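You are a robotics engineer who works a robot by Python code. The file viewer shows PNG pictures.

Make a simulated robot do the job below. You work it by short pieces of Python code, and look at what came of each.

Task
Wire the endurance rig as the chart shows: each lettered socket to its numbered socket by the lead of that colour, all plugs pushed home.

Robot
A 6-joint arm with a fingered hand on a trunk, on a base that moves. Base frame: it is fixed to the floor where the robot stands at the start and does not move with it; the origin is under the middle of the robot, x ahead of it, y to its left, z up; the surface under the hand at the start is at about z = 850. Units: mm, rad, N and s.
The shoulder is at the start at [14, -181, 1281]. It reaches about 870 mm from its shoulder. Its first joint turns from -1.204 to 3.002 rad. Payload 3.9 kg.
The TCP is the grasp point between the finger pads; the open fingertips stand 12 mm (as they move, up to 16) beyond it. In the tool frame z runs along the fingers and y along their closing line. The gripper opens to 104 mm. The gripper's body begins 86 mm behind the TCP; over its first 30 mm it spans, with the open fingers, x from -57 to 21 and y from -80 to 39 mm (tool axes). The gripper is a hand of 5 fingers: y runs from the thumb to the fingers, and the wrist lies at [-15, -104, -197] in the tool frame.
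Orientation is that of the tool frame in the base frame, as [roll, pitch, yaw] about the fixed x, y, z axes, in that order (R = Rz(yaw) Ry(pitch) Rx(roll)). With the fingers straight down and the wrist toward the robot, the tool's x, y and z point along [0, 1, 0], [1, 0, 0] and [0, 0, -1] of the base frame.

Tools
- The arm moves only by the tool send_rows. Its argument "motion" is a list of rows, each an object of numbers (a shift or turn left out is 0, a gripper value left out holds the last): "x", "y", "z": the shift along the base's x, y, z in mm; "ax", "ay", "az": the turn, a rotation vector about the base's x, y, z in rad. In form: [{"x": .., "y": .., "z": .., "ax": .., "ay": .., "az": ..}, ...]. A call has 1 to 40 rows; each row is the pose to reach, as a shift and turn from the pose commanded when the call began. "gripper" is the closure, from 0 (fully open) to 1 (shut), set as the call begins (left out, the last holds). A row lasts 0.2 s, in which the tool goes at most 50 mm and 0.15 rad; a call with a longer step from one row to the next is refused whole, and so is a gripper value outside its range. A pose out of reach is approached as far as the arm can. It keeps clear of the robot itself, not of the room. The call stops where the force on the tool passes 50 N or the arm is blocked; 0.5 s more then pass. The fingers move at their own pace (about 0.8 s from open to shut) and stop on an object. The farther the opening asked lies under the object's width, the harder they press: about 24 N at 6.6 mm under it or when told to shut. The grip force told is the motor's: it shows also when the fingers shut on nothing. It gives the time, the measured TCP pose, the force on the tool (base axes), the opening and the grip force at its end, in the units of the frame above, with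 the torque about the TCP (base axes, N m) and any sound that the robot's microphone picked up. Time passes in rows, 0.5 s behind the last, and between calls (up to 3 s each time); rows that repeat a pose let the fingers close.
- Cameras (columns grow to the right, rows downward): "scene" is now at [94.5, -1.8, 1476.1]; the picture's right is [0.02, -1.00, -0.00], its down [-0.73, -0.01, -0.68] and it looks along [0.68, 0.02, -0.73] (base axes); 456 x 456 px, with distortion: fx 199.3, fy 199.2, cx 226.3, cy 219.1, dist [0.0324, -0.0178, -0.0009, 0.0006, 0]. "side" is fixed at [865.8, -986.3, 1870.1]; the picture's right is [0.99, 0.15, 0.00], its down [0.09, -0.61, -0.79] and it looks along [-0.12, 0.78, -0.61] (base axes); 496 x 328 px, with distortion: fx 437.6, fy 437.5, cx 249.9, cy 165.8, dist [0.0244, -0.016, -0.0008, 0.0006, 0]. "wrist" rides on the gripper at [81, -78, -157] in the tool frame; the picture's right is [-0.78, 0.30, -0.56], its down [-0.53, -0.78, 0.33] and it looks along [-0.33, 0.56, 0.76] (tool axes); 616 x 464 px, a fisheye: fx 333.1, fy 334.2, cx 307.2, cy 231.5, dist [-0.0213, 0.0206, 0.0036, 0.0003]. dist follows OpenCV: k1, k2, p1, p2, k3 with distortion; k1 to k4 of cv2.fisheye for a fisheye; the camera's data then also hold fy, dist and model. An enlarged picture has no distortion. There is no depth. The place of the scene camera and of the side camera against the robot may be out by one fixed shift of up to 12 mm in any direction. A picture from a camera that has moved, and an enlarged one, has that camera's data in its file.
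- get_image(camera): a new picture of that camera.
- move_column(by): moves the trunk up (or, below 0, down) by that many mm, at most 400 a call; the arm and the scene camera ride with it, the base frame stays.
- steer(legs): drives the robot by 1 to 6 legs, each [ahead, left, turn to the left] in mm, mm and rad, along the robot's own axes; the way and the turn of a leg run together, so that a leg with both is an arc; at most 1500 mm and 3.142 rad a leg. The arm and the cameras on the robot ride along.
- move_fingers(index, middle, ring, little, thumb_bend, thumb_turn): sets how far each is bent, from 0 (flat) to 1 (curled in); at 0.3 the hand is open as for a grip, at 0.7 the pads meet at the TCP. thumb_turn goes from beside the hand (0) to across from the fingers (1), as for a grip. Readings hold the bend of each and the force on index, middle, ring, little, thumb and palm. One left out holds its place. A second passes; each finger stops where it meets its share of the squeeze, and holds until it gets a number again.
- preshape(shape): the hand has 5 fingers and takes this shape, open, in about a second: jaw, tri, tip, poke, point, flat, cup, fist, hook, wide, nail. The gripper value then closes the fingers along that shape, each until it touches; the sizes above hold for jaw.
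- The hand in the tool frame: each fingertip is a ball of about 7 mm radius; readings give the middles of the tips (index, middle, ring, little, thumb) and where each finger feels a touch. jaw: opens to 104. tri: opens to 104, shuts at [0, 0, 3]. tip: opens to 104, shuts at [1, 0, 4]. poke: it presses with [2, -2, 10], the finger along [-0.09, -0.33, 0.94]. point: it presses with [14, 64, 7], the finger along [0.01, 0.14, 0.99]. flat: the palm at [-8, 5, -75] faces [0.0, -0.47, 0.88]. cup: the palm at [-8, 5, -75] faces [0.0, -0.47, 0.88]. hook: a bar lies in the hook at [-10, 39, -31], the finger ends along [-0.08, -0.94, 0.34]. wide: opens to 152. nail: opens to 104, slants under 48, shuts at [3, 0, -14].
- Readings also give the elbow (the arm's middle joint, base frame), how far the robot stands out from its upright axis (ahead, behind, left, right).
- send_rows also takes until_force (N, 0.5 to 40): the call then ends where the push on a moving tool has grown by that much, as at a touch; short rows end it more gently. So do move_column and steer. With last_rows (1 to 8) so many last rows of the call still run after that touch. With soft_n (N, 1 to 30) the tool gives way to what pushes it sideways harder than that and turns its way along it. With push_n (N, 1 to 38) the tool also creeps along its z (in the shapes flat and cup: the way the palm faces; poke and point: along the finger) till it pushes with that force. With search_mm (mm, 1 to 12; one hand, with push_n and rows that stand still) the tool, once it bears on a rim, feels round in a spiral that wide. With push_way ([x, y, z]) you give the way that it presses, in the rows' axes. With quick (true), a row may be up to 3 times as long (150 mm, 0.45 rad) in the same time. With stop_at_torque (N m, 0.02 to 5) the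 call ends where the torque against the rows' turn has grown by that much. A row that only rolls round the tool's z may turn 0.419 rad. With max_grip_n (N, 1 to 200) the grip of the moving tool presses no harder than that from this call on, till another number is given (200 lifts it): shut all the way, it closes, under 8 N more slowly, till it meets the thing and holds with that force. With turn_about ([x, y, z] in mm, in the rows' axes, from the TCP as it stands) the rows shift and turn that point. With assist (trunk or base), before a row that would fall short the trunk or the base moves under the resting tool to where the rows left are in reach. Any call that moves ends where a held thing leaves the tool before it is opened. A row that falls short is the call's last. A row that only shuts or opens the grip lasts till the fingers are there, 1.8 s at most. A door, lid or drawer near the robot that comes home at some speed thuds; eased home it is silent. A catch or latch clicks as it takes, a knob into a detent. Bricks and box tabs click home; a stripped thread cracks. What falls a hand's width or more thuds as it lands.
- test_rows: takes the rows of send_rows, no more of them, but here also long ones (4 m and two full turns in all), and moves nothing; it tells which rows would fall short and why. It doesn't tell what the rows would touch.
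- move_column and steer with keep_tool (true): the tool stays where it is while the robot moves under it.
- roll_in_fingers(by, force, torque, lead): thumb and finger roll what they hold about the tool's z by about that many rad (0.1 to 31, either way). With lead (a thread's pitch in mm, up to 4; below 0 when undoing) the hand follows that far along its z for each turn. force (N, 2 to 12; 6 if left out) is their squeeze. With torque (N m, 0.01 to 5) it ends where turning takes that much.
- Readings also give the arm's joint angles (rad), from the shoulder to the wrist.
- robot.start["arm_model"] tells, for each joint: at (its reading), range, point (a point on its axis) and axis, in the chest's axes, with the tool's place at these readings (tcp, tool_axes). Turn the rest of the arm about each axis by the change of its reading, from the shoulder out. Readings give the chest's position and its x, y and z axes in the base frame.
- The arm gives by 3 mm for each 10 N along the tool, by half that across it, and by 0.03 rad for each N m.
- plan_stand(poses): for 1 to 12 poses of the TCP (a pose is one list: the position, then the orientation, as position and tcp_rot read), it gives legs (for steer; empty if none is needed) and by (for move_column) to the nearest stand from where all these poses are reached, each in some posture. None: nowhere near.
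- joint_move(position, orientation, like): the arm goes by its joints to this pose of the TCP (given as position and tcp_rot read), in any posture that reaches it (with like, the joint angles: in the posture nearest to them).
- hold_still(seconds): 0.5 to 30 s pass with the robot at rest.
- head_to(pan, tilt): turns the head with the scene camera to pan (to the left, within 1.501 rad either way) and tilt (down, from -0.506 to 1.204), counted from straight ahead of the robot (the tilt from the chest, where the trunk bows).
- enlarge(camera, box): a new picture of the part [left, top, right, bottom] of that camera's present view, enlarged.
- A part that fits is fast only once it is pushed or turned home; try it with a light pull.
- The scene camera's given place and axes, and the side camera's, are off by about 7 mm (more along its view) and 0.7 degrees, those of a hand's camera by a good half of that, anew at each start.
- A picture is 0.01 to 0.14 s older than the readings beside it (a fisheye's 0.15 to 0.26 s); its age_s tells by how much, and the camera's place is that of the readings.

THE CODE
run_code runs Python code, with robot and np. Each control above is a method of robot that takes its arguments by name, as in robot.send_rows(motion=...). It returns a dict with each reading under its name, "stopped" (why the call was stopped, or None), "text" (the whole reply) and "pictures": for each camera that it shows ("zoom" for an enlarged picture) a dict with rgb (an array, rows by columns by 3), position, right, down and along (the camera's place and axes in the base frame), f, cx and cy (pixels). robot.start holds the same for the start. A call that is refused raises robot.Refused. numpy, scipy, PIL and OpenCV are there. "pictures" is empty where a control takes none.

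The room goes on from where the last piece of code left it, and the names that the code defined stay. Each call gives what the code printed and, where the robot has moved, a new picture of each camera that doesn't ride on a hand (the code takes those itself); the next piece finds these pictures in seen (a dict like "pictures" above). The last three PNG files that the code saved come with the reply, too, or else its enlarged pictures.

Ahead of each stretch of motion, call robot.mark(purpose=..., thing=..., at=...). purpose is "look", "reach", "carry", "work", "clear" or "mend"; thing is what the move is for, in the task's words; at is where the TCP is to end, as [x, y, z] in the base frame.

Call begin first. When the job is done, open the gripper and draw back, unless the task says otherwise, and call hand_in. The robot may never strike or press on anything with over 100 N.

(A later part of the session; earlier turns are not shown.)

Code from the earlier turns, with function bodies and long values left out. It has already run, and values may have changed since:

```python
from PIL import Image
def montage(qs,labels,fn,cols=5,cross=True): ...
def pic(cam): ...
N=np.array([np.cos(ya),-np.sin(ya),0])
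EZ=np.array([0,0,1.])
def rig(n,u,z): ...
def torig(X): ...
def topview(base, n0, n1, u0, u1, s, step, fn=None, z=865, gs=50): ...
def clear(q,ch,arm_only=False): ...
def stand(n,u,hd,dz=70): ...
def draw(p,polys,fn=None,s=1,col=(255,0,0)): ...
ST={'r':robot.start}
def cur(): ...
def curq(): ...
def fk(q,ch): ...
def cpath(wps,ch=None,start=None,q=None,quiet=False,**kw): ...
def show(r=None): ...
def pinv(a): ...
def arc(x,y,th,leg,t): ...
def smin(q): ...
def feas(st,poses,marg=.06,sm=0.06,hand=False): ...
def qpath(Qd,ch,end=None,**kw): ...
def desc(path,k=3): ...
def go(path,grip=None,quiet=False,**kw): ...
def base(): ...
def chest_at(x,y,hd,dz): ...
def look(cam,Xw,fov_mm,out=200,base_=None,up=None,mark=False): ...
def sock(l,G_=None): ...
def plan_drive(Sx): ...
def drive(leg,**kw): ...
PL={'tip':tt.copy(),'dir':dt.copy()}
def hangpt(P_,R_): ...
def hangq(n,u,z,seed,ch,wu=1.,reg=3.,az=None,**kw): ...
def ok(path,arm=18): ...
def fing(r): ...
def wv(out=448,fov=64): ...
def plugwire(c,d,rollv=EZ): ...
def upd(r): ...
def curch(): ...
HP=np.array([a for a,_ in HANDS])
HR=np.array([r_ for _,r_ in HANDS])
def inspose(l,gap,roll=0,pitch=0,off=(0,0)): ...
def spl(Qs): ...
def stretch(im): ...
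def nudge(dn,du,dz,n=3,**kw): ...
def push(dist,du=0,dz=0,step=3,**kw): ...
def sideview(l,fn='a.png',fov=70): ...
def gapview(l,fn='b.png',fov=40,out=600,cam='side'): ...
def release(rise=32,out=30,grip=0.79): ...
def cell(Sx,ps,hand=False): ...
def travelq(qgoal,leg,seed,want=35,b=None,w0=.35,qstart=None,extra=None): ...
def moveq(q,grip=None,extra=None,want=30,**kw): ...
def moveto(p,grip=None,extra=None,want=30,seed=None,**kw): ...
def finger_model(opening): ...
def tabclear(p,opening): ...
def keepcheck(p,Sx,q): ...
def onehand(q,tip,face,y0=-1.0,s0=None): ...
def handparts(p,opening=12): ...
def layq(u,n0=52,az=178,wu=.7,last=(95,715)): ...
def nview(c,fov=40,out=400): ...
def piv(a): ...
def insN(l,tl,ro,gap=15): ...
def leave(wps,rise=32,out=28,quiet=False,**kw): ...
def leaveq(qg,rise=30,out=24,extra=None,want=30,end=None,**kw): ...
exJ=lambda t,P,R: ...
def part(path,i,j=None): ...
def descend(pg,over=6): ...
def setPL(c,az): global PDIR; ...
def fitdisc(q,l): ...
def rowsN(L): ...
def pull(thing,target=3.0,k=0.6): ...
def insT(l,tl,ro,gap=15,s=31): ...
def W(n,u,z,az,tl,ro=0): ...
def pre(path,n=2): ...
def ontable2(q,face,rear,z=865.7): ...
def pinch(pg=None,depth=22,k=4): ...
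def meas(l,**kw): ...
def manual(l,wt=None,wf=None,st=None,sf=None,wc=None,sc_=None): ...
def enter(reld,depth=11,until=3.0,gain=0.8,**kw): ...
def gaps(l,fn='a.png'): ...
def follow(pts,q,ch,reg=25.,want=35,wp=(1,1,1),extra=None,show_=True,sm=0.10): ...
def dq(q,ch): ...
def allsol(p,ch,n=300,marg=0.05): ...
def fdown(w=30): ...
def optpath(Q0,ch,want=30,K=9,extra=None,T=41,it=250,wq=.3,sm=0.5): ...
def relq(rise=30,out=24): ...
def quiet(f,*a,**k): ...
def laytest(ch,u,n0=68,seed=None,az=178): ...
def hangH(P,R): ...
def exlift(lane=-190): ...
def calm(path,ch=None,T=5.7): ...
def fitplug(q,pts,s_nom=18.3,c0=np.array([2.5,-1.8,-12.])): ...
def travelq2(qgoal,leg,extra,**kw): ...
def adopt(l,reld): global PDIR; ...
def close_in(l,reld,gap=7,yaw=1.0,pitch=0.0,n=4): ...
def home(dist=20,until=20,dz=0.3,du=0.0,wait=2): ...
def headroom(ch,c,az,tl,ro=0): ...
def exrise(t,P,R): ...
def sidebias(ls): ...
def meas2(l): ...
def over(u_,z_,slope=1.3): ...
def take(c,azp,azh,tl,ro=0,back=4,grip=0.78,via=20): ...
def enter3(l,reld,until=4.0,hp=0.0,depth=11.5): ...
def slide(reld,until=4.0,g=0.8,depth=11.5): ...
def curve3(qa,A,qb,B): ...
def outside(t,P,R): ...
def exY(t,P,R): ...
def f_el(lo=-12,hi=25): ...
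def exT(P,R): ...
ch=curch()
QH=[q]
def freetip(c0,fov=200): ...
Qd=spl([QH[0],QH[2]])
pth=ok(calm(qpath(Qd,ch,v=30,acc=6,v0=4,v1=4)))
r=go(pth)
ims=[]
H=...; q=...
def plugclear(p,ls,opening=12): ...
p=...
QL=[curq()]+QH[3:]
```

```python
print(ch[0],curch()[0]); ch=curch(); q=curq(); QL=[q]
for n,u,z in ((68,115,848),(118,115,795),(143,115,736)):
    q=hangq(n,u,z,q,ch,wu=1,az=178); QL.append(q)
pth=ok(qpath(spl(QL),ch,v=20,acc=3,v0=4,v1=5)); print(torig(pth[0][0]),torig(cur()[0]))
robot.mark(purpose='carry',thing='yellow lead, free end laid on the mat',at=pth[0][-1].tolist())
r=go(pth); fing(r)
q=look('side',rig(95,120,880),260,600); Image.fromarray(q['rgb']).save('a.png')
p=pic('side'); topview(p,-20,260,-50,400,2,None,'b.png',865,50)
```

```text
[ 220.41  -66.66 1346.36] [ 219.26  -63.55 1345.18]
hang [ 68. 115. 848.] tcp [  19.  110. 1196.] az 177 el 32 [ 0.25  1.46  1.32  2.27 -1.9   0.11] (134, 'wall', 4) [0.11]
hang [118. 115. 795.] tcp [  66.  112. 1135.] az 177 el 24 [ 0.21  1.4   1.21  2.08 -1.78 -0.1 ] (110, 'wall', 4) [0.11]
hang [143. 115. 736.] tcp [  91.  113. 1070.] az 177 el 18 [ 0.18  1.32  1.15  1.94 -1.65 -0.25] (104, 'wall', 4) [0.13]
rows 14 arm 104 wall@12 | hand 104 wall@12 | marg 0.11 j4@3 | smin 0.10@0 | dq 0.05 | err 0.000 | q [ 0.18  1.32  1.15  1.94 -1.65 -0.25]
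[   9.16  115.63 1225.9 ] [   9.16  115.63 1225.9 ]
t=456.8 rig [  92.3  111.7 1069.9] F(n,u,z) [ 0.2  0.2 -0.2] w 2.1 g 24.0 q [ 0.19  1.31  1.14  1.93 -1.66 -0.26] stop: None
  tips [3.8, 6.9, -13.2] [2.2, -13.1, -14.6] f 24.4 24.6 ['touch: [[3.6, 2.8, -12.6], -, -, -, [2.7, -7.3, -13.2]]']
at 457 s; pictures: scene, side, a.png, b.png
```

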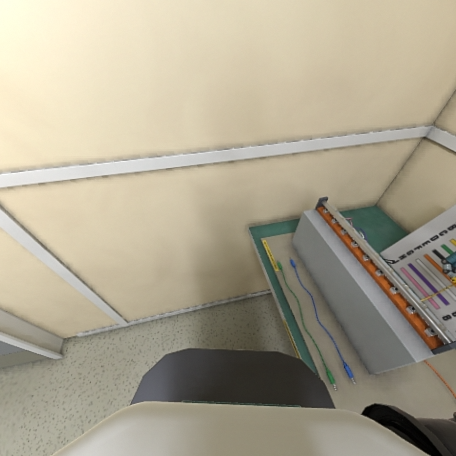

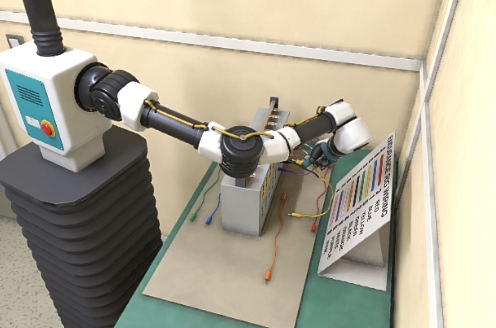

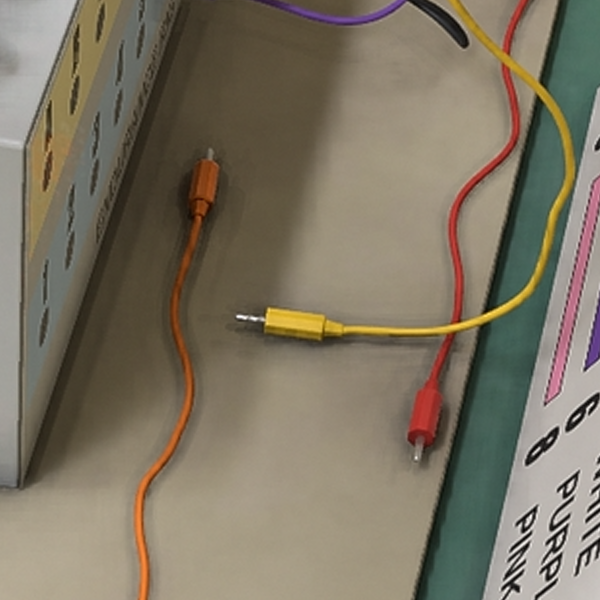

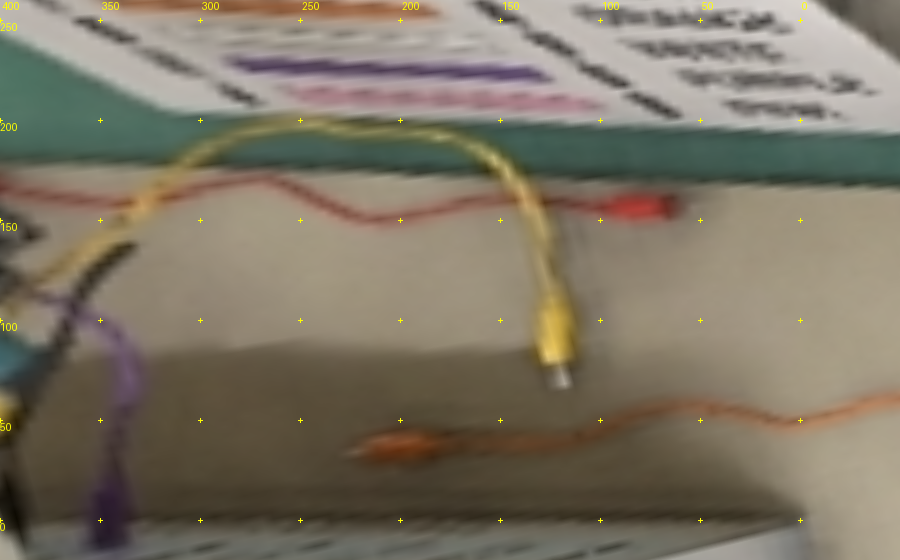

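```python
ch=curch()
ps=[insT('5',28,1,gap=15,s=33),insT('5',28,1,gap=-15,s=33)]
for hd in (74,77,80):
    print(hd,[ (u,cell((-508,u,hd,68),ps)) for u in (-48,-20,0,20,40,60)])
print('here')
for u in (130,150,170,190,210,229):
    print(u,[ (n,cell(ch,[W(n,u,932,180,28,1)])) for n in (50,70,90)])
QQ=[wv(500,70), look('side',cur()[0]+cur()[1]@PL['c'],70,500)]
pp,R_=cur(); c=pp+R_@(PL['tip']-27*PL['dir'])
montage([dict(rgb=np.array(draw(q,plugwire(c,R_@PL['dir'])))) for q in QQ],['wrist','side'],'a.png',2)
```

```text
74 [(-48, '  8/0.25'), (-20, ' 21/0.25'), (0, ' 31/0.24'), (20, ' 43/0.22'), (40, ' 50/0.19'), (60, ' 50/0.15')]
77 [(-48, ' 26/0.24'), (-20, ' 41/0.23'), (0, ' 50/0.21'), (20, ' 50/0.17'), (40, ' 50/0.13'), (60, ' 50/0.10')]
80 [(-48, ' 46/0.22'), (-20, ' 50/0.19'), (0, ' 50/0.15'), (20, ' 50/0.11'), (40, '     .  '), (60, '     .  ')]
here
130 [(50, ' 86/0.15'), (70, ' 87/0.17'), (90, ' 70/0.17')]
150 [(50, ' 86/0.18'), (70, ' 87/0.18'), (90, ' 70/0.18')]
170 [(50, ' 80/0.20'), (70, ' 70/0.20'), (90, ' 60/0.18')]
190 [(50, ' 57/0.21'), (70, ' 50/0.20'), (90, ' 42/0.18')]
210 [(50, ' 36/0.22'), (70, ' 32/0.20'), (90, ' 20/0.17')]
229 [(50, ' 18/0.23'), (70, ' 16/0.20'), (90, '  5/0.15')]
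at 457 s; pictures: a.png
```

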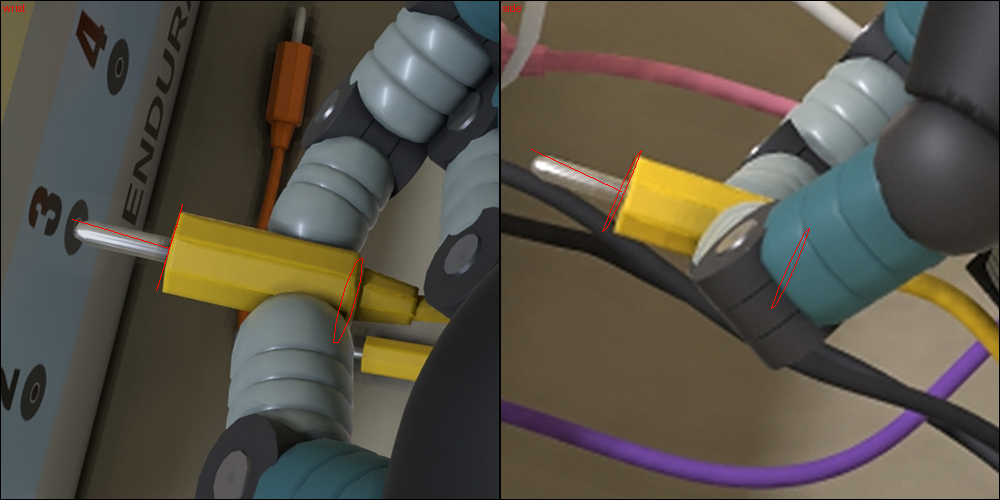

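```python
S2=(-510,12,76)
leg=plan_drive(S2); c2=chest_at(*arc(*base(),leg,1),68)
print(cell(c2,ps))
pth=ok(cpath([W(80,125,1000,178,24,0),W(58,148,934,178,28,1)],v=25,acc=5,v0=5,v1=5)); desc(pth)
for t in (0,.5,1):
    c=chest_at(*arc(*base(),leg,t),68); P_,R_=fk(pth[2][-1],c); print(torig(P_[0]).round(0),clear(pth[2][-1],c),plugclear((P_[0],R_[0]),['E','6']))
```

```text
leg [62.925, -1.804, 0.029] gaps [36, 33, 30, 27, 25, 22, 19] ((89, 'wall', 4, np.float64(1.0)), 19, 101)
 50/0.20
rows 32 arm 93 rig@31 | hand 64 rig@31 | marg 0.00 j3@18 | smin -0.06@23 | dq 0.56 | err 0.524 | q [-0.21  1.25  1.32  2.11 -1.01 -0.66]
Traceback (most recent call last):
  File "code283", line 4, in <module>
    pth=ok(cpath([W(80,125,1000,178,24,0),W(58,148,934,178,28,1)],v=25,acc=5,v0=5,v1=5)); desc(pth)
  File "code64", line 7, in ok
    if not good: raise RuntimeError('path not ok: clear %.0f smin %.2f err %.1f'%(c.min(),smin(Q).min(),e))
                 ^^^^^^^^^^^^^^^^^^^^^^^^^^^^^^^^^^^^^^^^^^^^^^^^^^^^^^^^^^^^^^^^^^^^^^^^^^^^^^^^^^^^^^^^^^
RuntimeError: path not ok: clear 93 smin -0.06 err 83.4
at 457 s; pictures: none, as the robot has not moved
```

```python
ch=curch()
for az in (180,176,172):
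    pe=W(58,148,934,az,28,1); cc,qq=feas(ch,[pe]); print(az,cc,qq.round(2),smin(qq))
pe=W(58,148,934,176,28,1); qe=feas(ch,[pe])[1][0]
Qd=optpath(np.array([curq(),qe]),ch,want=35,K=5)
for q in Qd[::16]: dq(q,ch)
```

```text
180 [94.67] [[-0.17  1.23  1.3   2.07 -1.07 -0.67]] [0.18]
176 [90.27] [[-0.26  1.28  1.34  2.15 -0.95 -0.64]] [0.16]
172 [85.5] [[-0.35  1.34  1.38  2.24 -0.83 -0.62]] [0.14]
cost 0.7 23
[  92.  112. 1070.] az  177 el  17 z [-0.7 -0.3 -0.7] [ 0.19  1.31  1.14  1.93 -1.66 -0.26] (103, 'wall', 4) [0.13]
[  91.  116. 1056.] az  178 el  16 z [-0.6 -0.2 -0.7] [ 0.14  1.31  1.16  1.95 -1.59 -0.3 ] (107, 'wall', 4) [0.13]
[  89.  120. 1042.] az  179 el  15 z [-0.6 -0.2 -0.8] [ 0.09  1.31  1.17  1.97 -1.53 -0.33] (106, 'chart', 4) [0.13]
[  86.  124. 1028.] az  179 el  14 z [-0.6 -0.2 -0.8] [ 0.04  1.31  1.19  2.   -1.46 -0.37] (104, 'chart', 4) [0.13]
[  85.  128. 1014.] az  180 el  13 z [-0.6 -0.2 -0.8] [ 0.    1.31  1.21  2.02 -1.39 -0.41] (100, 'rig', 5) [0.13]
[  83.  132. 1001.] az  180 el  11 z [-0.6 -0.1 -0.8] [-0.04  1.31  1.22  2.04 -1.31 -0.45] (96, 'rig', 5) [0.14]
[ 79. 135. 987.] az -180 el  10 z [-0.5 -0.1 -0.8] [-0.09  1.31  1.25  2.06 -1.24 -0.48] (91, 'rig', 5) [0.14]
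[ 77. 138. 974.] az -180 el   9 z [-0.5 -0.1 -0.8] [-0.13  1.3   1.26  2.08 -1.17 -0.52] (87, 'rig', 5) [0.15]
[ 76. 141. 961.] az -180 el   7 z [-0.5 -0.  -0.9] [-0.17  1.3   1.28  2.1  -1.09 -0.57] (84, 'rig', 5) [0.15]
[ 71. 144. 947.] az -180 el   6 z [-0.5 -0.  -0.9] [-0.21  1.29  1.3   2.13 -1.02 -0.61] (77, 'rig', 5) [0.16]
at 457 s; pictures: none, as the robot has not moved
```

```python
pth=ok(qpath(Qd,ch,end=pe,v=25,acc=5,v0=5,v1=5))
robot.mark(purpose='carry',thing='yellow lead to socket 5',at=(sock('5')+N*45).tolist())
r=go(pth); fing(r)
leg=plan_drive(S2)
c=chest_at(*arc(*base(),leg,1),68); P_,R_=fk(curq(),c); print('after drive',torig(P_[0]).round(0),clear(curq(),c),plugclear((P_[0],R_[0]),['E','6']))
q=look('side',rig(80,190,930),300,600); Image.fromarray(q['rgb']).save('a.png')
p=pic('wrist'); Image.fromarray(p['rgb']).save('b.png')
```

```text
rows 11 arm 90 rig@10 | hand 64 rig@10 | marg 0.38 j4@1 | smin 0.13@0 | dq 0.11 | err 0.000 | q [-0.26  1.28  1.34  2.15 -0.95 -0.64]
t=460.0 rig [ 59.  148.1 936. ] F(n,u,z) [ 0.   0.  -0.3] w 2.1 g 23.4 q [-0.25  1.28  1.34  2.14 -0.96 -0.64] stop: None
  tips [3.8, 6.9, -13.2] [2.2, -13.1, -14.6] f 24.9 25.0 ['touch: [[4.1, 3.1, -12.7], -, -, -, [3.0, -8.0, -14.0]]']
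leg [62.925, -1.804, 0.029] gaps [36, 33, 30, 27, 25, 22, 19] ((64, 'rig', 5, np.float64(0.0)), 19, 101)
after drive [ 70. 216. 937.] (77, 'rig', 5) {'E': (44.7, [5.0, 22.0, -62.0]), '6': (53.7, [3.0, 30.0, -19.0])}
at 460 s; pictures: scene, side, a.png, b.png
```

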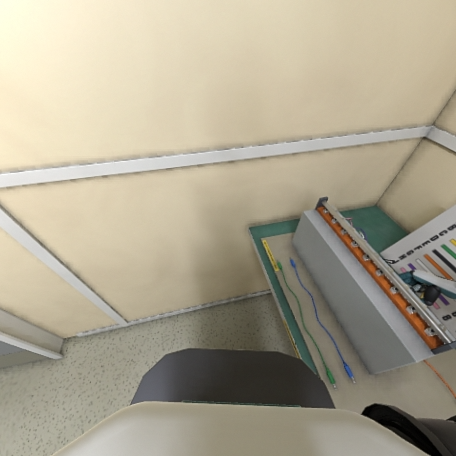

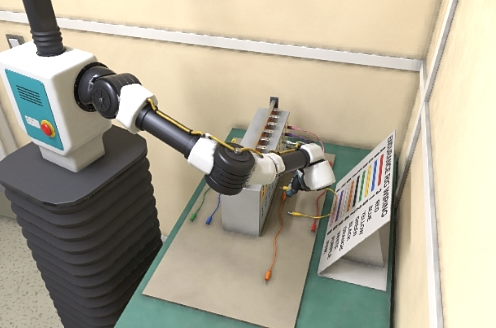

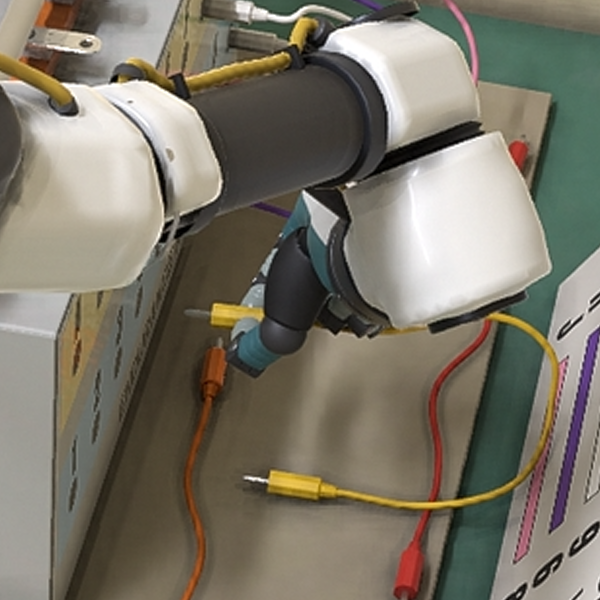

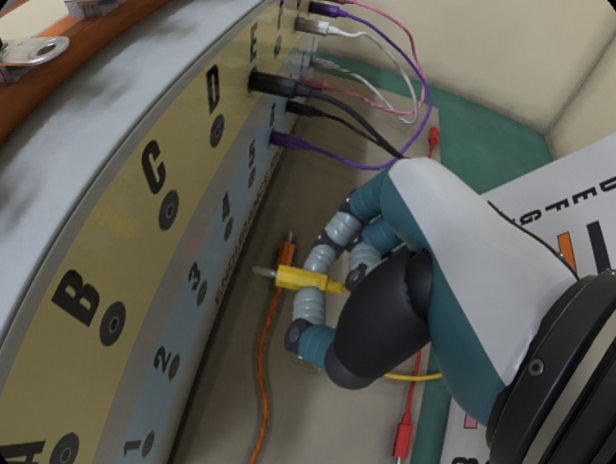

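```python
r=drive(leg); fing(r)
ch=curch(); print(cell(ch,ps))
q=look('side',rig(80,220,930),300,600); Image.fromarray(q['rgb']).save('a.png')
robot.get_image(camera='wrist'); p=pic('wrist'); Image.fromarray(p['rgb']).save('b.png')
for pit in (0,4,6):
    p_=inspose('5',13,1,pit); pin=p_[1][:,0]; print(pit,'tilt',np.degrees(np.arcsin(pin[2])).round(1),cell(ch,[p_]),plugclear((p_[0]-N*27,p_[1]),['E','6']))
```

```text
t=461.7 rig [ 70.  226.  933.9] F(n,u,z) [ 0.4 -0.1 -0.8] w 2.1 g 23.9 q [-0.25  1.27  1.34  2.14 -0.96 -0.64] stop: None
stand [-509.   18.] 76.0 gap [ 18. 170.]
  tips [3.8, 6.9, -13.2] [2.2, -13.1, -14.6] f 24.9 25.0 ['touch: [[3.5, 3.2, -13.2], -, -, -, [3.4, -8.2, -14.0]]']
 50/0.18
0 tilt 23.2  65/0.16 {'E': (3.4, [-15.0, -30.0, -105.0]), '6': (2.8, [3.0, 30.0, -19.0])}
4 tilt 27.2  70/0.19 {'E': (8.7, [-15.0, -30.0, -105.0]), '6': (1.4, [3.0, 33.0, -26.0])}
6 tilt 29.2  64/0.20 {'E': (11.4, [-15.0, -30.0, -105.0]), '6': (0.7, [3.0, 33.0, -26.0])}
at 462 s; pictures: scene, side, a.png, b.png
```

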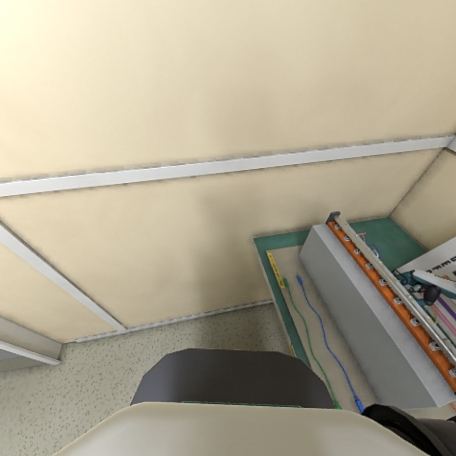

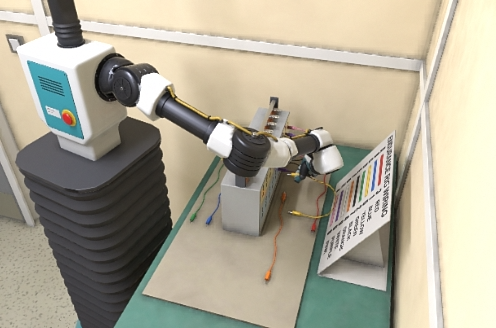

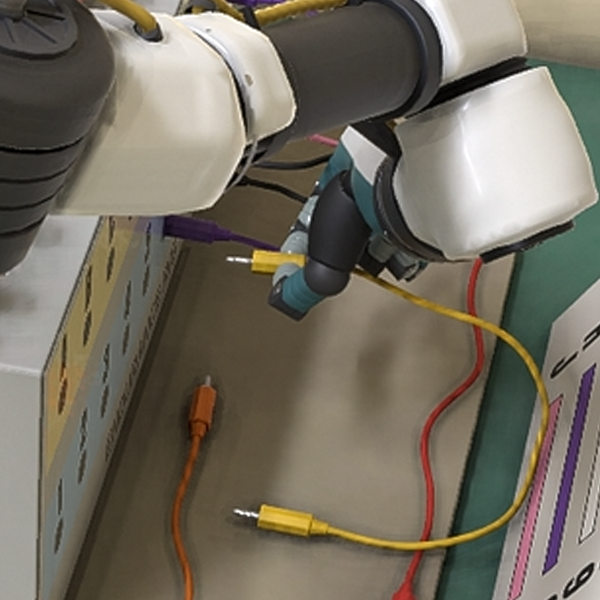

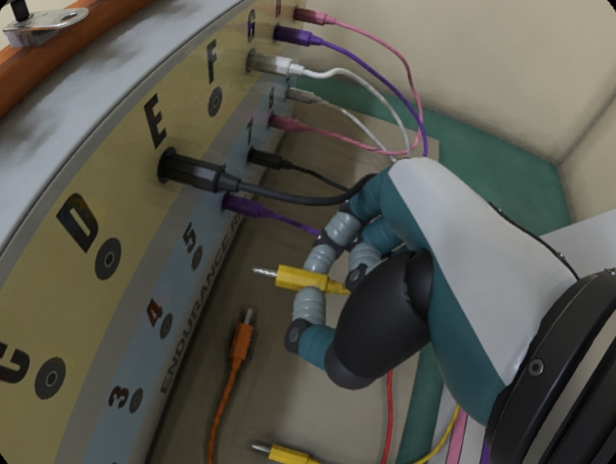

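```python
p_=inspose('5',13,0,4); pth=ok(cpath([p_],v=14,v0=4,v1=3))
robot.mark(purpose='carry',thing='yellow plug into socket 5',at=p_[0].tolist())
r=go(pth); fing(r); robot.get_image(camera='wrist')
rel=meas('5')
```

```text
rows 5 arm 72 bar@4 | hand 34 rig@4 | marg 0.73 j3@1 | smin 0.17@0 | dq 0.05 | err 0.000 | q [-0.33  1.24  1.45  2.09 -0.8  -0.58]
t=463.2 rig [ 40.4 229.1 906.9] F(n,u,z) [0.2 0.2 0.8] w 2.1 g 24.1 q [-0.34  1.24  1.45  2.09 -0.8  -0.59] stop: None
  tips [3.8, 6.9, -13.2] [2.2, -13.1, -14.6] f 24.9 25.0 ['touch: [[3.2, 2.4, -13.2], -, -, -, [3.3, -7.7, -14.0]]']
wrist disc [147.3 111.2] 44 tip [278.2 138.5] base [419.7 132.7] 5.0
side disc [145.4 136.8] 23 tip [279.8 160.1] base [419.2 151.6] 3.7
tip rel socket (n,u,z) [13.63 -2.65 -0.81] res [ 0.04  0.   -0.06 -0.01] model says [10.2  -2.06  2.57] pin yaw -1.0 pitch -3.6
at 463 s; pictures: scene, side, a.png
```

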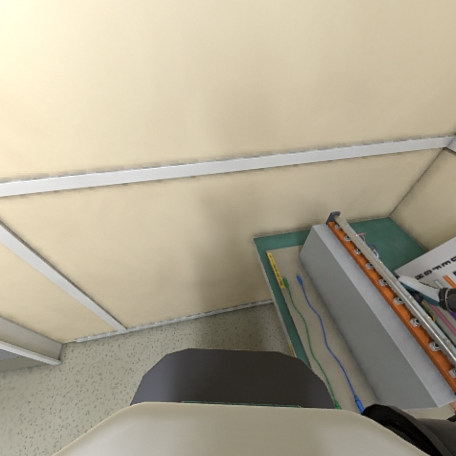

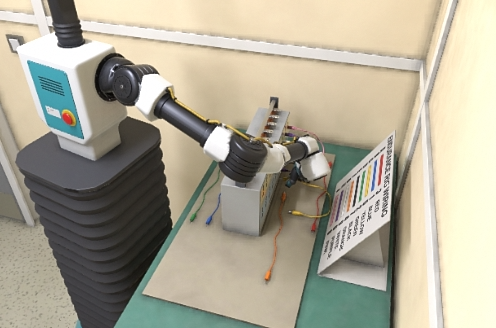

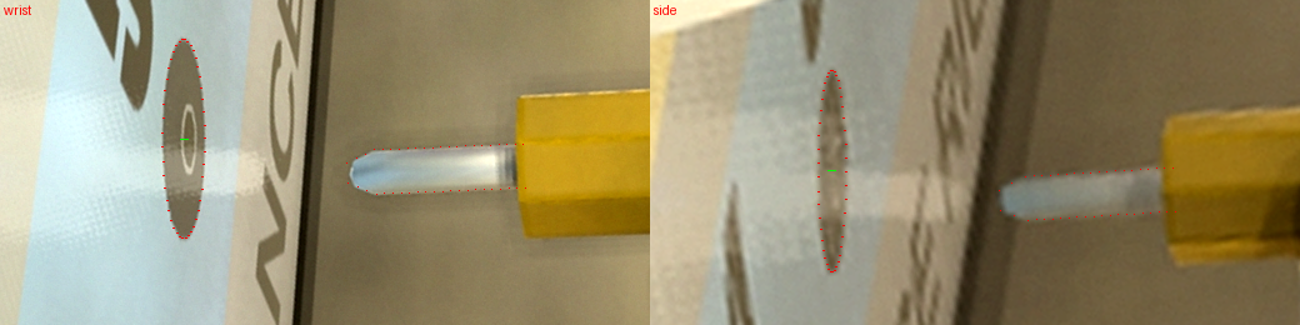

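```python
r=close_in('5',rel,5,1.0,0.4); robot.get_image(camera='wrist'); rel=meas('5')
pp,R_=cur(); print('tilt',np.degrees(np.arcsin(R_[2,0])),plugclear((pp-N*19,R_),['E','6']))
```

```text
PL [28.2 -5.4  1.4] [ 0.85 -0.1   0.51]
rows 5 arm 63 rig@4 | hand 31 rig@4 | marg 0.76 j3@4 | smin 0.18@4 | dq 0.01 | err 0.000 | q [-0.35  1.25  1.47  2.11 -0.77 -0.56]
t=464.9 rig [ 33.  233.3 905.8] F(n,u,z) [ 1.1 -0.5 -0.3] w 2.1 g 23.4 q [-0.35  1.24  1.48  2.1  -0.77 -0.55] stop: None
  tips [3.8, 6.9, -13.2] [2.2, -13.1, -14.6] f 24.9 24.9 ['touch: [[3.8, 2.5, -12.8], -, -, -, [2.5, -7.2, -14.0]]']
wrist disc [150.3 110.2] 34 tip [203.4 115.2] base [342.1 112.3] 5.6
side disc [160.4 134.6] 15 tip [210.5 127.7] base [348.8 125.4] 3.7
tip rel socket (n,u,z) [ 5.56 -1.47  2.09] res [-0.06 -0.02  0.07  0.02] model says [ 6.45  2.   -1.36] pin yaw -1.2 pitch -0.3
tilt 28.418706638488832 {'E': (7.9, [-15.0, -30.0, -105.0]), '6': (0.7, [3.0, 30.0, -19.0])}
at 465 s; pictures: scene, side, a.png
```

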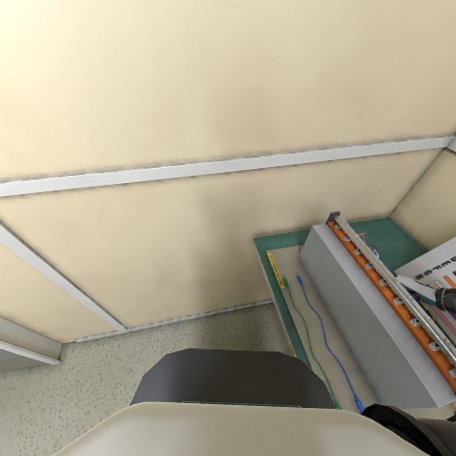

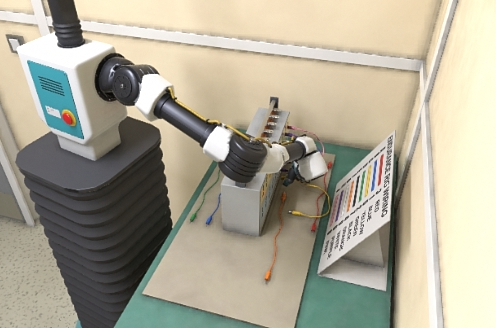

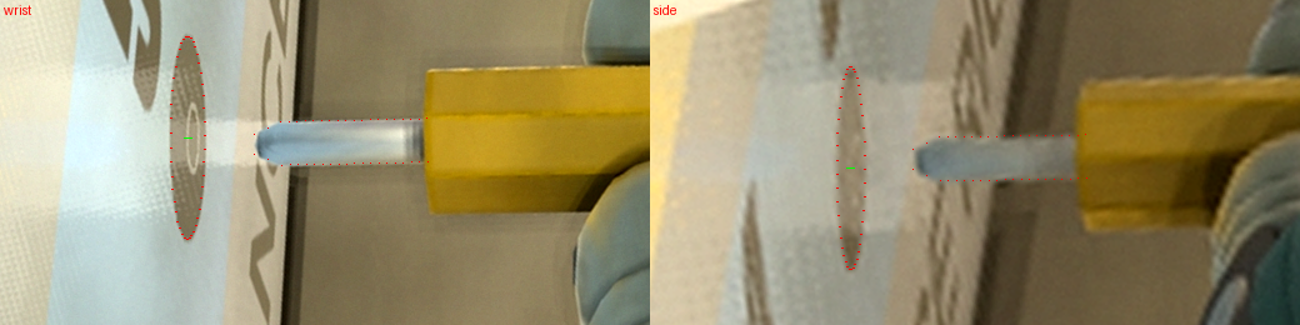

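```python
robot.mark(purpose='work',thing='yellow plug into socket 5',at=(cur()[0]-N*19).tolist())
dep=slide(rel,until=4.5); robot.get_image(camera='wrist'); sideview('5')
```

```text
t=466.7 rig [ 21.7 232.5 904.4] F(n,u,z) [-0.3 -0.6 -0.2] w 2.1 g 23.9 q [-0.39  1.25  1.52  2.09 -0.73 -0.53] stop: stopped in row 6: the force on the tool changed by as much as was asked; the commanded pose now lies on the row's line, as far along as the tool got
  tips [3.8, 6.9, -13.2] [2.2, -13.1, -14.6] f 25.5 26.0 ['touch: [[3.2, 3.1, -12.5], -, -, -, [2.3, -8.1, -15.1]]']
moved [-11.3  -0.8  -1.4] pin in by 5.7 [([2.0, -36.0, -15.0], np.float64(3.6)), ([2.0, -36.0, -15.0], np.float64(4.1)), ([2.0, -36.0, -15.0], np.float64(5.6))]
at 467 s; pictures: scene, side, a.png
```

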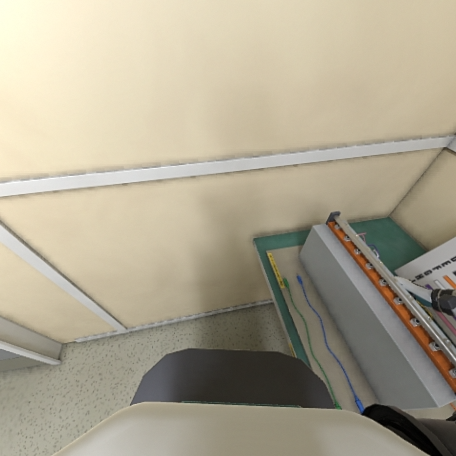

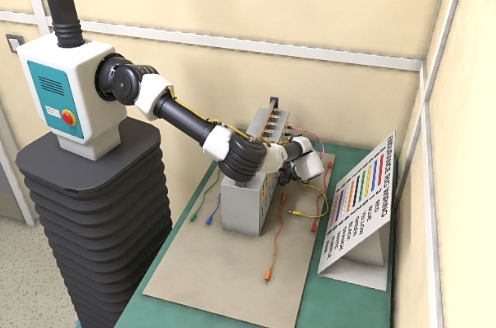

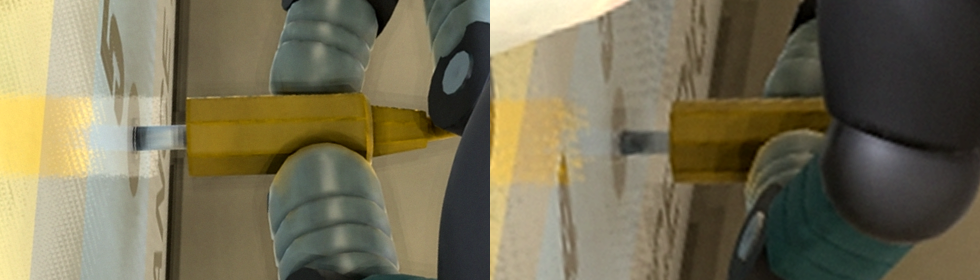

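```python
r=home(19,until=26,wait=0); robot.get_image(camera='wrist'); gaps('5')
```

```text
rows 8 arm 34 rig@7 | hand 6 bar@7 | marg 0.69 j0@7 | smin 0.16@7 | dq 0.01 | err 0.000 | q [-0.46  1.29  1.6   2.12 -0.64 -0.51]
t=468.4 rig [ 15.4 232.9 904.8] F(n,u,z) [21.8 -1.2 -1.2] w 2.5 g 23.6 q [-0.45  1.3   1.59  2.12 -0.64 -0.51] stop: None
  tips [3.8, 6.9, -13.2] [-0.7, -12.1, -15.7] f 25.8 28.4 ['touch: [[3.3, 3.1, -12.8], -, -, -, [-0.1, -7.4, -15.1]]']
at 468 s; pictures: scene, side, a.png
```

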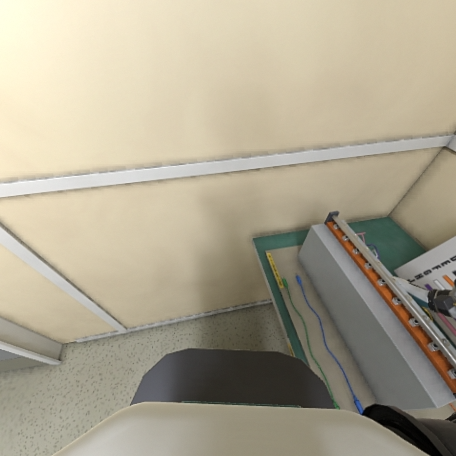

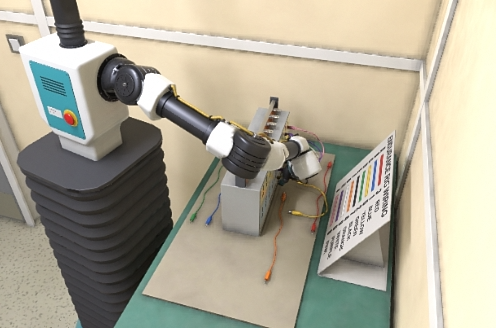

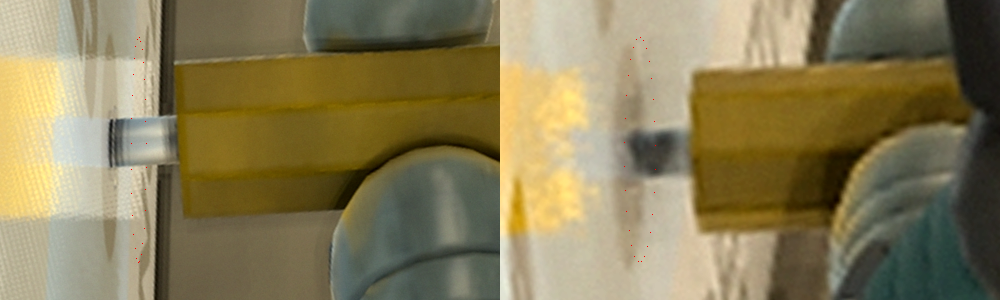

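```python
pp,R_=cur(); print(handparts((pp,R_)),plugclear((pp,R_),['E','6'])); print(handparts((pp-N*6,R_)))
print(ST['r']['text'])
q=look('side',sock('5')+N*30+EZ*50,200,600); Image.fromarray(q['rgb']).save('a.png')
p=pic('wrist'); Image.fromarray(p['rgb']).resize((1232,928),Image.BICUBIC).save('b.png')
```

```text
[([2.0, -36.0, -15.0], np.float64(6.0)), ([2.0, -36.0, -15.0], np.float64(6.5)), ([2.0, -36.0, -15.0], np.float64(8.0)), ([2.0, -30.0, -15.0], np.float64(8.5))] {'E': (9.6, [-15.0, -30.0, -105.0]), '6': (0.9, [3.0, 30.0, -19.0])}
[([2.0, -36.0, -15.0], np.float64(-0.0)), ([2.0, -36.0, -15.0], np.float64(0.5)), ([2.0, -36.0, -15.0], np.float64(2.0)), ([2.0, -30.0, -15.0], np.float64(2.5))]
clock: 468.4
position: [789.1, 182.4, 904.8]
tcp_rot: [-3.132, -0.496, 2.923]
wrist_force: [21.6, -3.5, -1.2]
torque: [0.02, 0.49, -0.01]
grip_width: 2.5
grasp_force: 23.6
shape: nail
bend: [0.75, 1.0, 1.0, 1.0, 0.5, 1.0]
finger forces: [25.8, 0.1, 0.0, 0.0, 28.4, 0.1]
fingertips: [[3.8, 6.9, -13.2], [-8.7, -3.2, -58.2], [-24.7, -4.1, -65.6], [-35.6, -5.8, -71.9], [-0.7, -12.1, -15.7]]
touch: [[3.3, 3.1, -12.8], -, -, -, [-0.1, -7.4, -15.1]]
joint angles: [-0.45, 1.302, 0.0, 1.587, 2.124, -0.644, -0.511]
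elbow: [711.7, -151.6, 1257.6]
joints allow a turn about the tool's z of: [0.175, -1.222]
trunk travel left (down, up): [-452.0, 5.0]
robot x, y, heading: [245.3, 24.3, 1.22]
stands out: [390.0, 322.0, 284.0, 634.0]
chest position: [245.6, -8.5, 1348.6]
chest axes: [[0.3437, 0.9391, -0.0009], [-0.939, 0.3437, 0.0084], [0.0082, -0.0021, 1.0]]
head pan, tilt: [0.021, 0.803]
stops so far: 1
at 468 s; pictures: a.png, b.png
```

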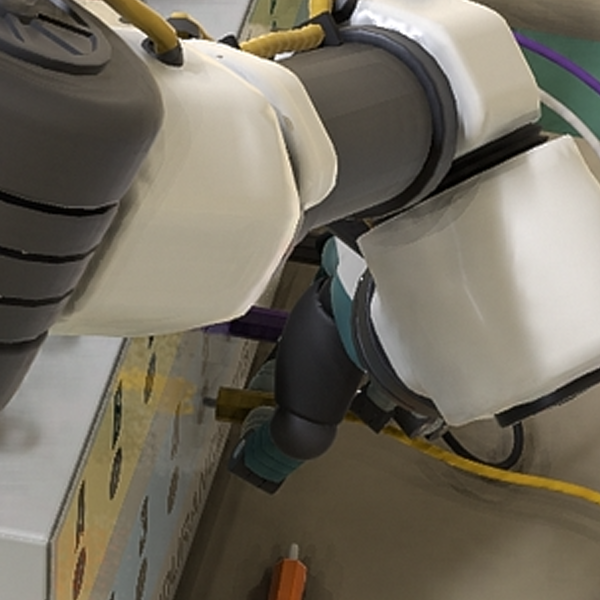

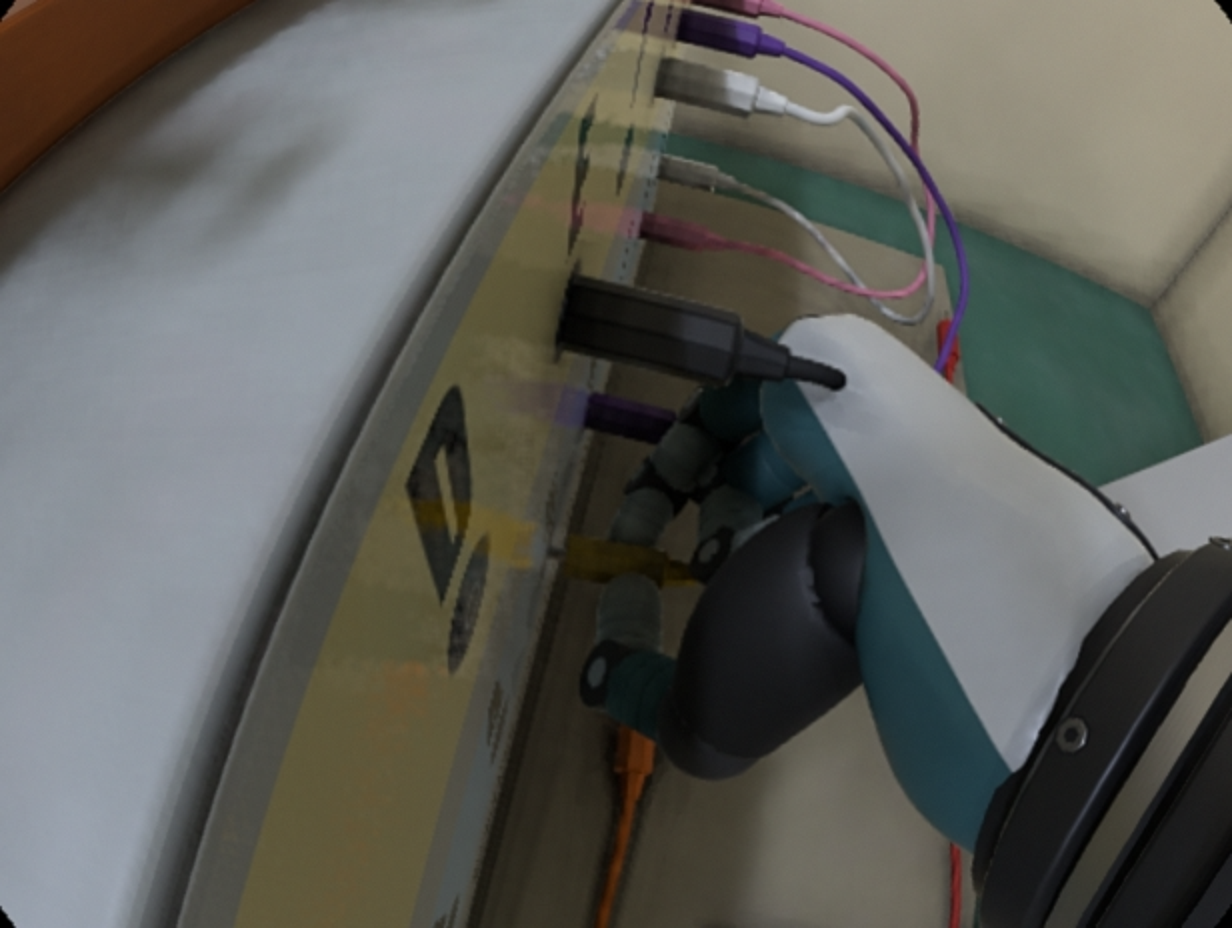

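```python
r=upd(robot.send_rows(motion=rowsN([(-1.5,0.1,0.1),(-3,0.2,0.2),(-4.5,0.3,0.3),(-4.5,0.3,0.3)]),until_force=9)); show(r); fing(r); print(r['torque']); robot.get_image(camera='wrist'); gaps('5')
```

```text
t=469.4 rig [ 12.2 234.3 905.6] F(n,u,z) [26.4 -2.9 -1.3] w 3.3 g 23.7 q [-0.46  1.31  1.6   2.13 -0.62 -0.5 ] stop: None
  tips [3.8, 6.9, -13.2] [-3.2, -11.3, -16.9] f 25.7 31.5 ['touch: [[3.1, 2.6, -12.2], -, -, -, [-2.0, -6.7, -15.5]]']
[0.01, 0.56, -0.02]
at 469 s; pictures: scene, side, a.png
```

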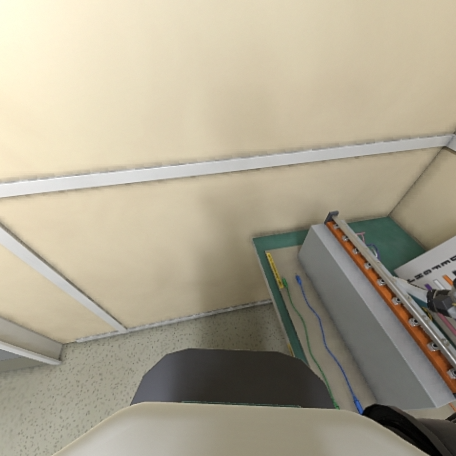

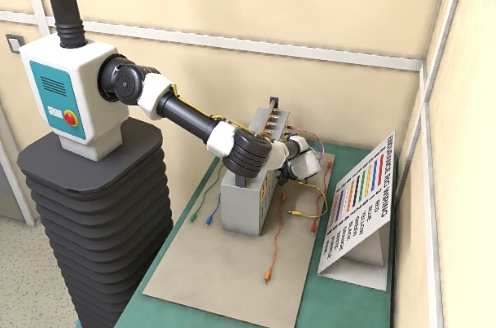

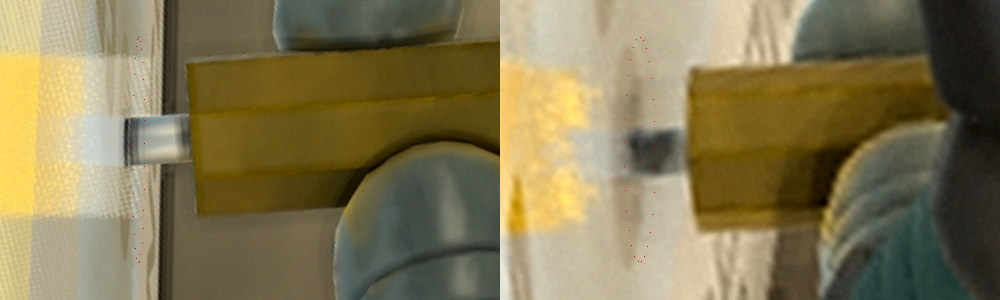

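```python
r=upd(robot.send_rows(motion=rowsN([(0.3,-1.2,0.2),(0.5,-2.4,0.4),(0.5,-3.3,0.5),(0.5,-3.3,0.5)]))); show(r); fing(r); print(r['torque']); robot.get_image(camera='wrist'); gaps('5')
```

```text
t=470.4 rig [  9.7 230.8 905.4] F(n,u,z) [19.3  2.5 -1.6] w 2.6 g 24.0 q [-0.48  1.32  1.6   2.16 -0.62 -0.52] stop: None
  tips [3.8, 6.9, -13.2] [-2.0, -11.8, -17.1] f 28.3 28.0 ['touch: [[2.4, 3.7, -13.6], -, -, -, [-2.1, -5.8, -15.7]]', 'heard: snap']
[-0.1, 0.58, 0.0]
at 470 s; pictures: scene, side, a.png
```

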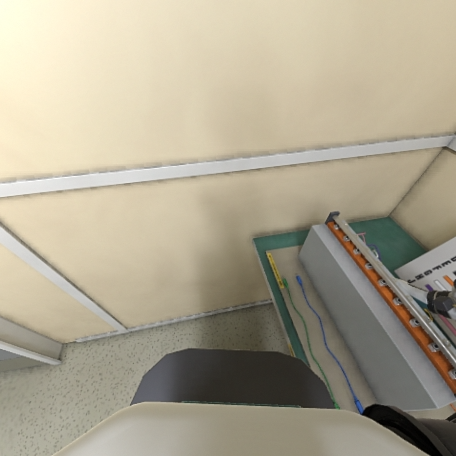

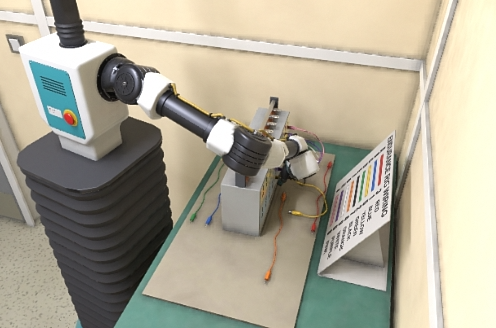

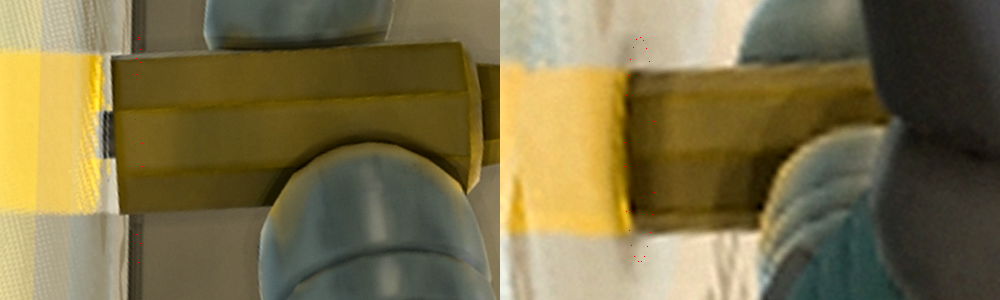

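```python
r=pull('yellow plug in socket 5',3,0.67); robot.get_image(camera='wrist'); gaps('5')
p=pic('side'); topview(p,-20,260,-200,400,1.6,None,'b.png',865,50)
```

```text
t=471.3 rig [ 10.8 232.9 905.3] F(n,u,z) [-2.7  1.9  0.1] w 2.4 g 23.8 q [-0.43  1.28  1.56  2.13 -0.68 -0.53] stop: None
  tips [4.3, 6.4, -11.7] [0.2, -12.5, -15.9] f 27.2 27.2 ['touch: [[2.9, 4.0, -12.9], -, -, -, [0.8, -8.7, -15.0]]']
at 471 s; pictures: scene, side, a.png, b.png
```

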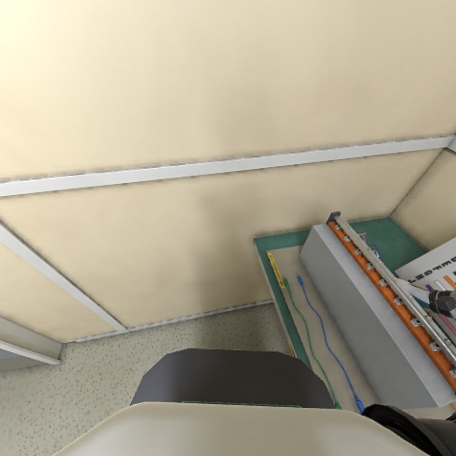

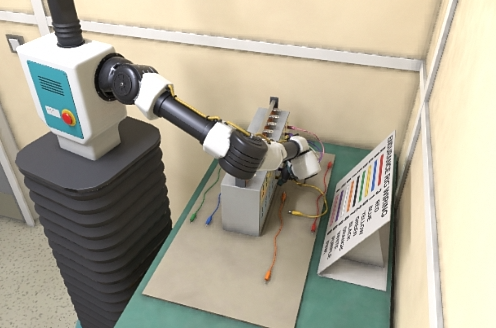

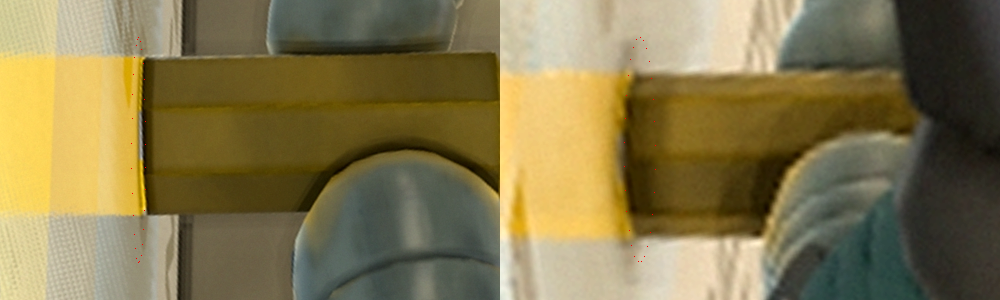

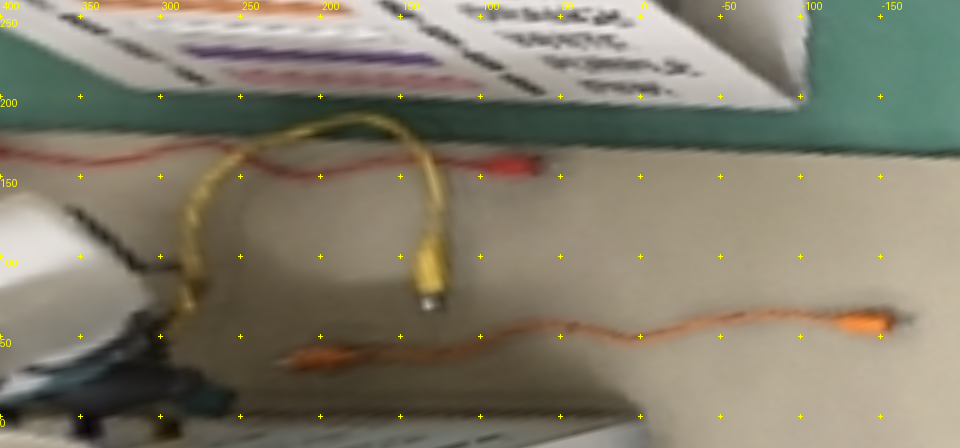

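```python
c0=rig(59,-145,865.7); q=look('side',c0,80,500); q['rgb']=stretch(q['rgb']); draw(q,plugwire(c0,pinv(-88)),'a.png'); Qs_=q
for az in (-77,-82):
  for hd in (70,75,80,85):
    print(az,hd,[ (u,headroom(stand(-509,u,hd,68),c0,az,22)) for u in (60,100,140,180,220)])
```

```text
-77 70 [(60, ' 40/0.13 h 20 '), (100, ' 41/0.12 h 10 '), (140, ' 43/0.11 h  0 '), (180, ' 44/0.12 h  0 '), (220, ' 44/0.13 h  0 ')]
-77 75 [(60, ' 45/0.09 h  0 '), (100, '      .       '), (140, '      .       '), (180, '      .       '), (220, '      .       ')]
-77 80 [(60, '      .       '), (100, '      .       '), (140, '      .       '), (180, '      .       '), (220, '      .       ')]
-77 85 [(60, '      .       '), (100, '      .       '), (140, '      .       '), (180, '      .       '), (220, '      .       ')]
-82 70 [(60, ' 50/0.14 h 20 '), (100, ' 51/0.13 h 10 '), (140, ' 52/0.12 h 10 '), (180, ' 53/0.13 h  0 '), (220, ' 54/0.14 h 10 ')]
-82 75 [(60, ' 55/0.11 h  0 '), (100, '      .       '), (140, '      .       '), (180, '      .       '), (220, '      .       ')]
-82 80 [(60, '      .       '), (100, '      .       '), (140, '      .       '), (180, '      .       '), (220, '      .       ')]
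-82 85 [(60, '      .       '), (100, '      .       '), (140, '      .       '), (180, '      .       '), (220, '      .       ')]
at 471 s; pictures: a.png
```

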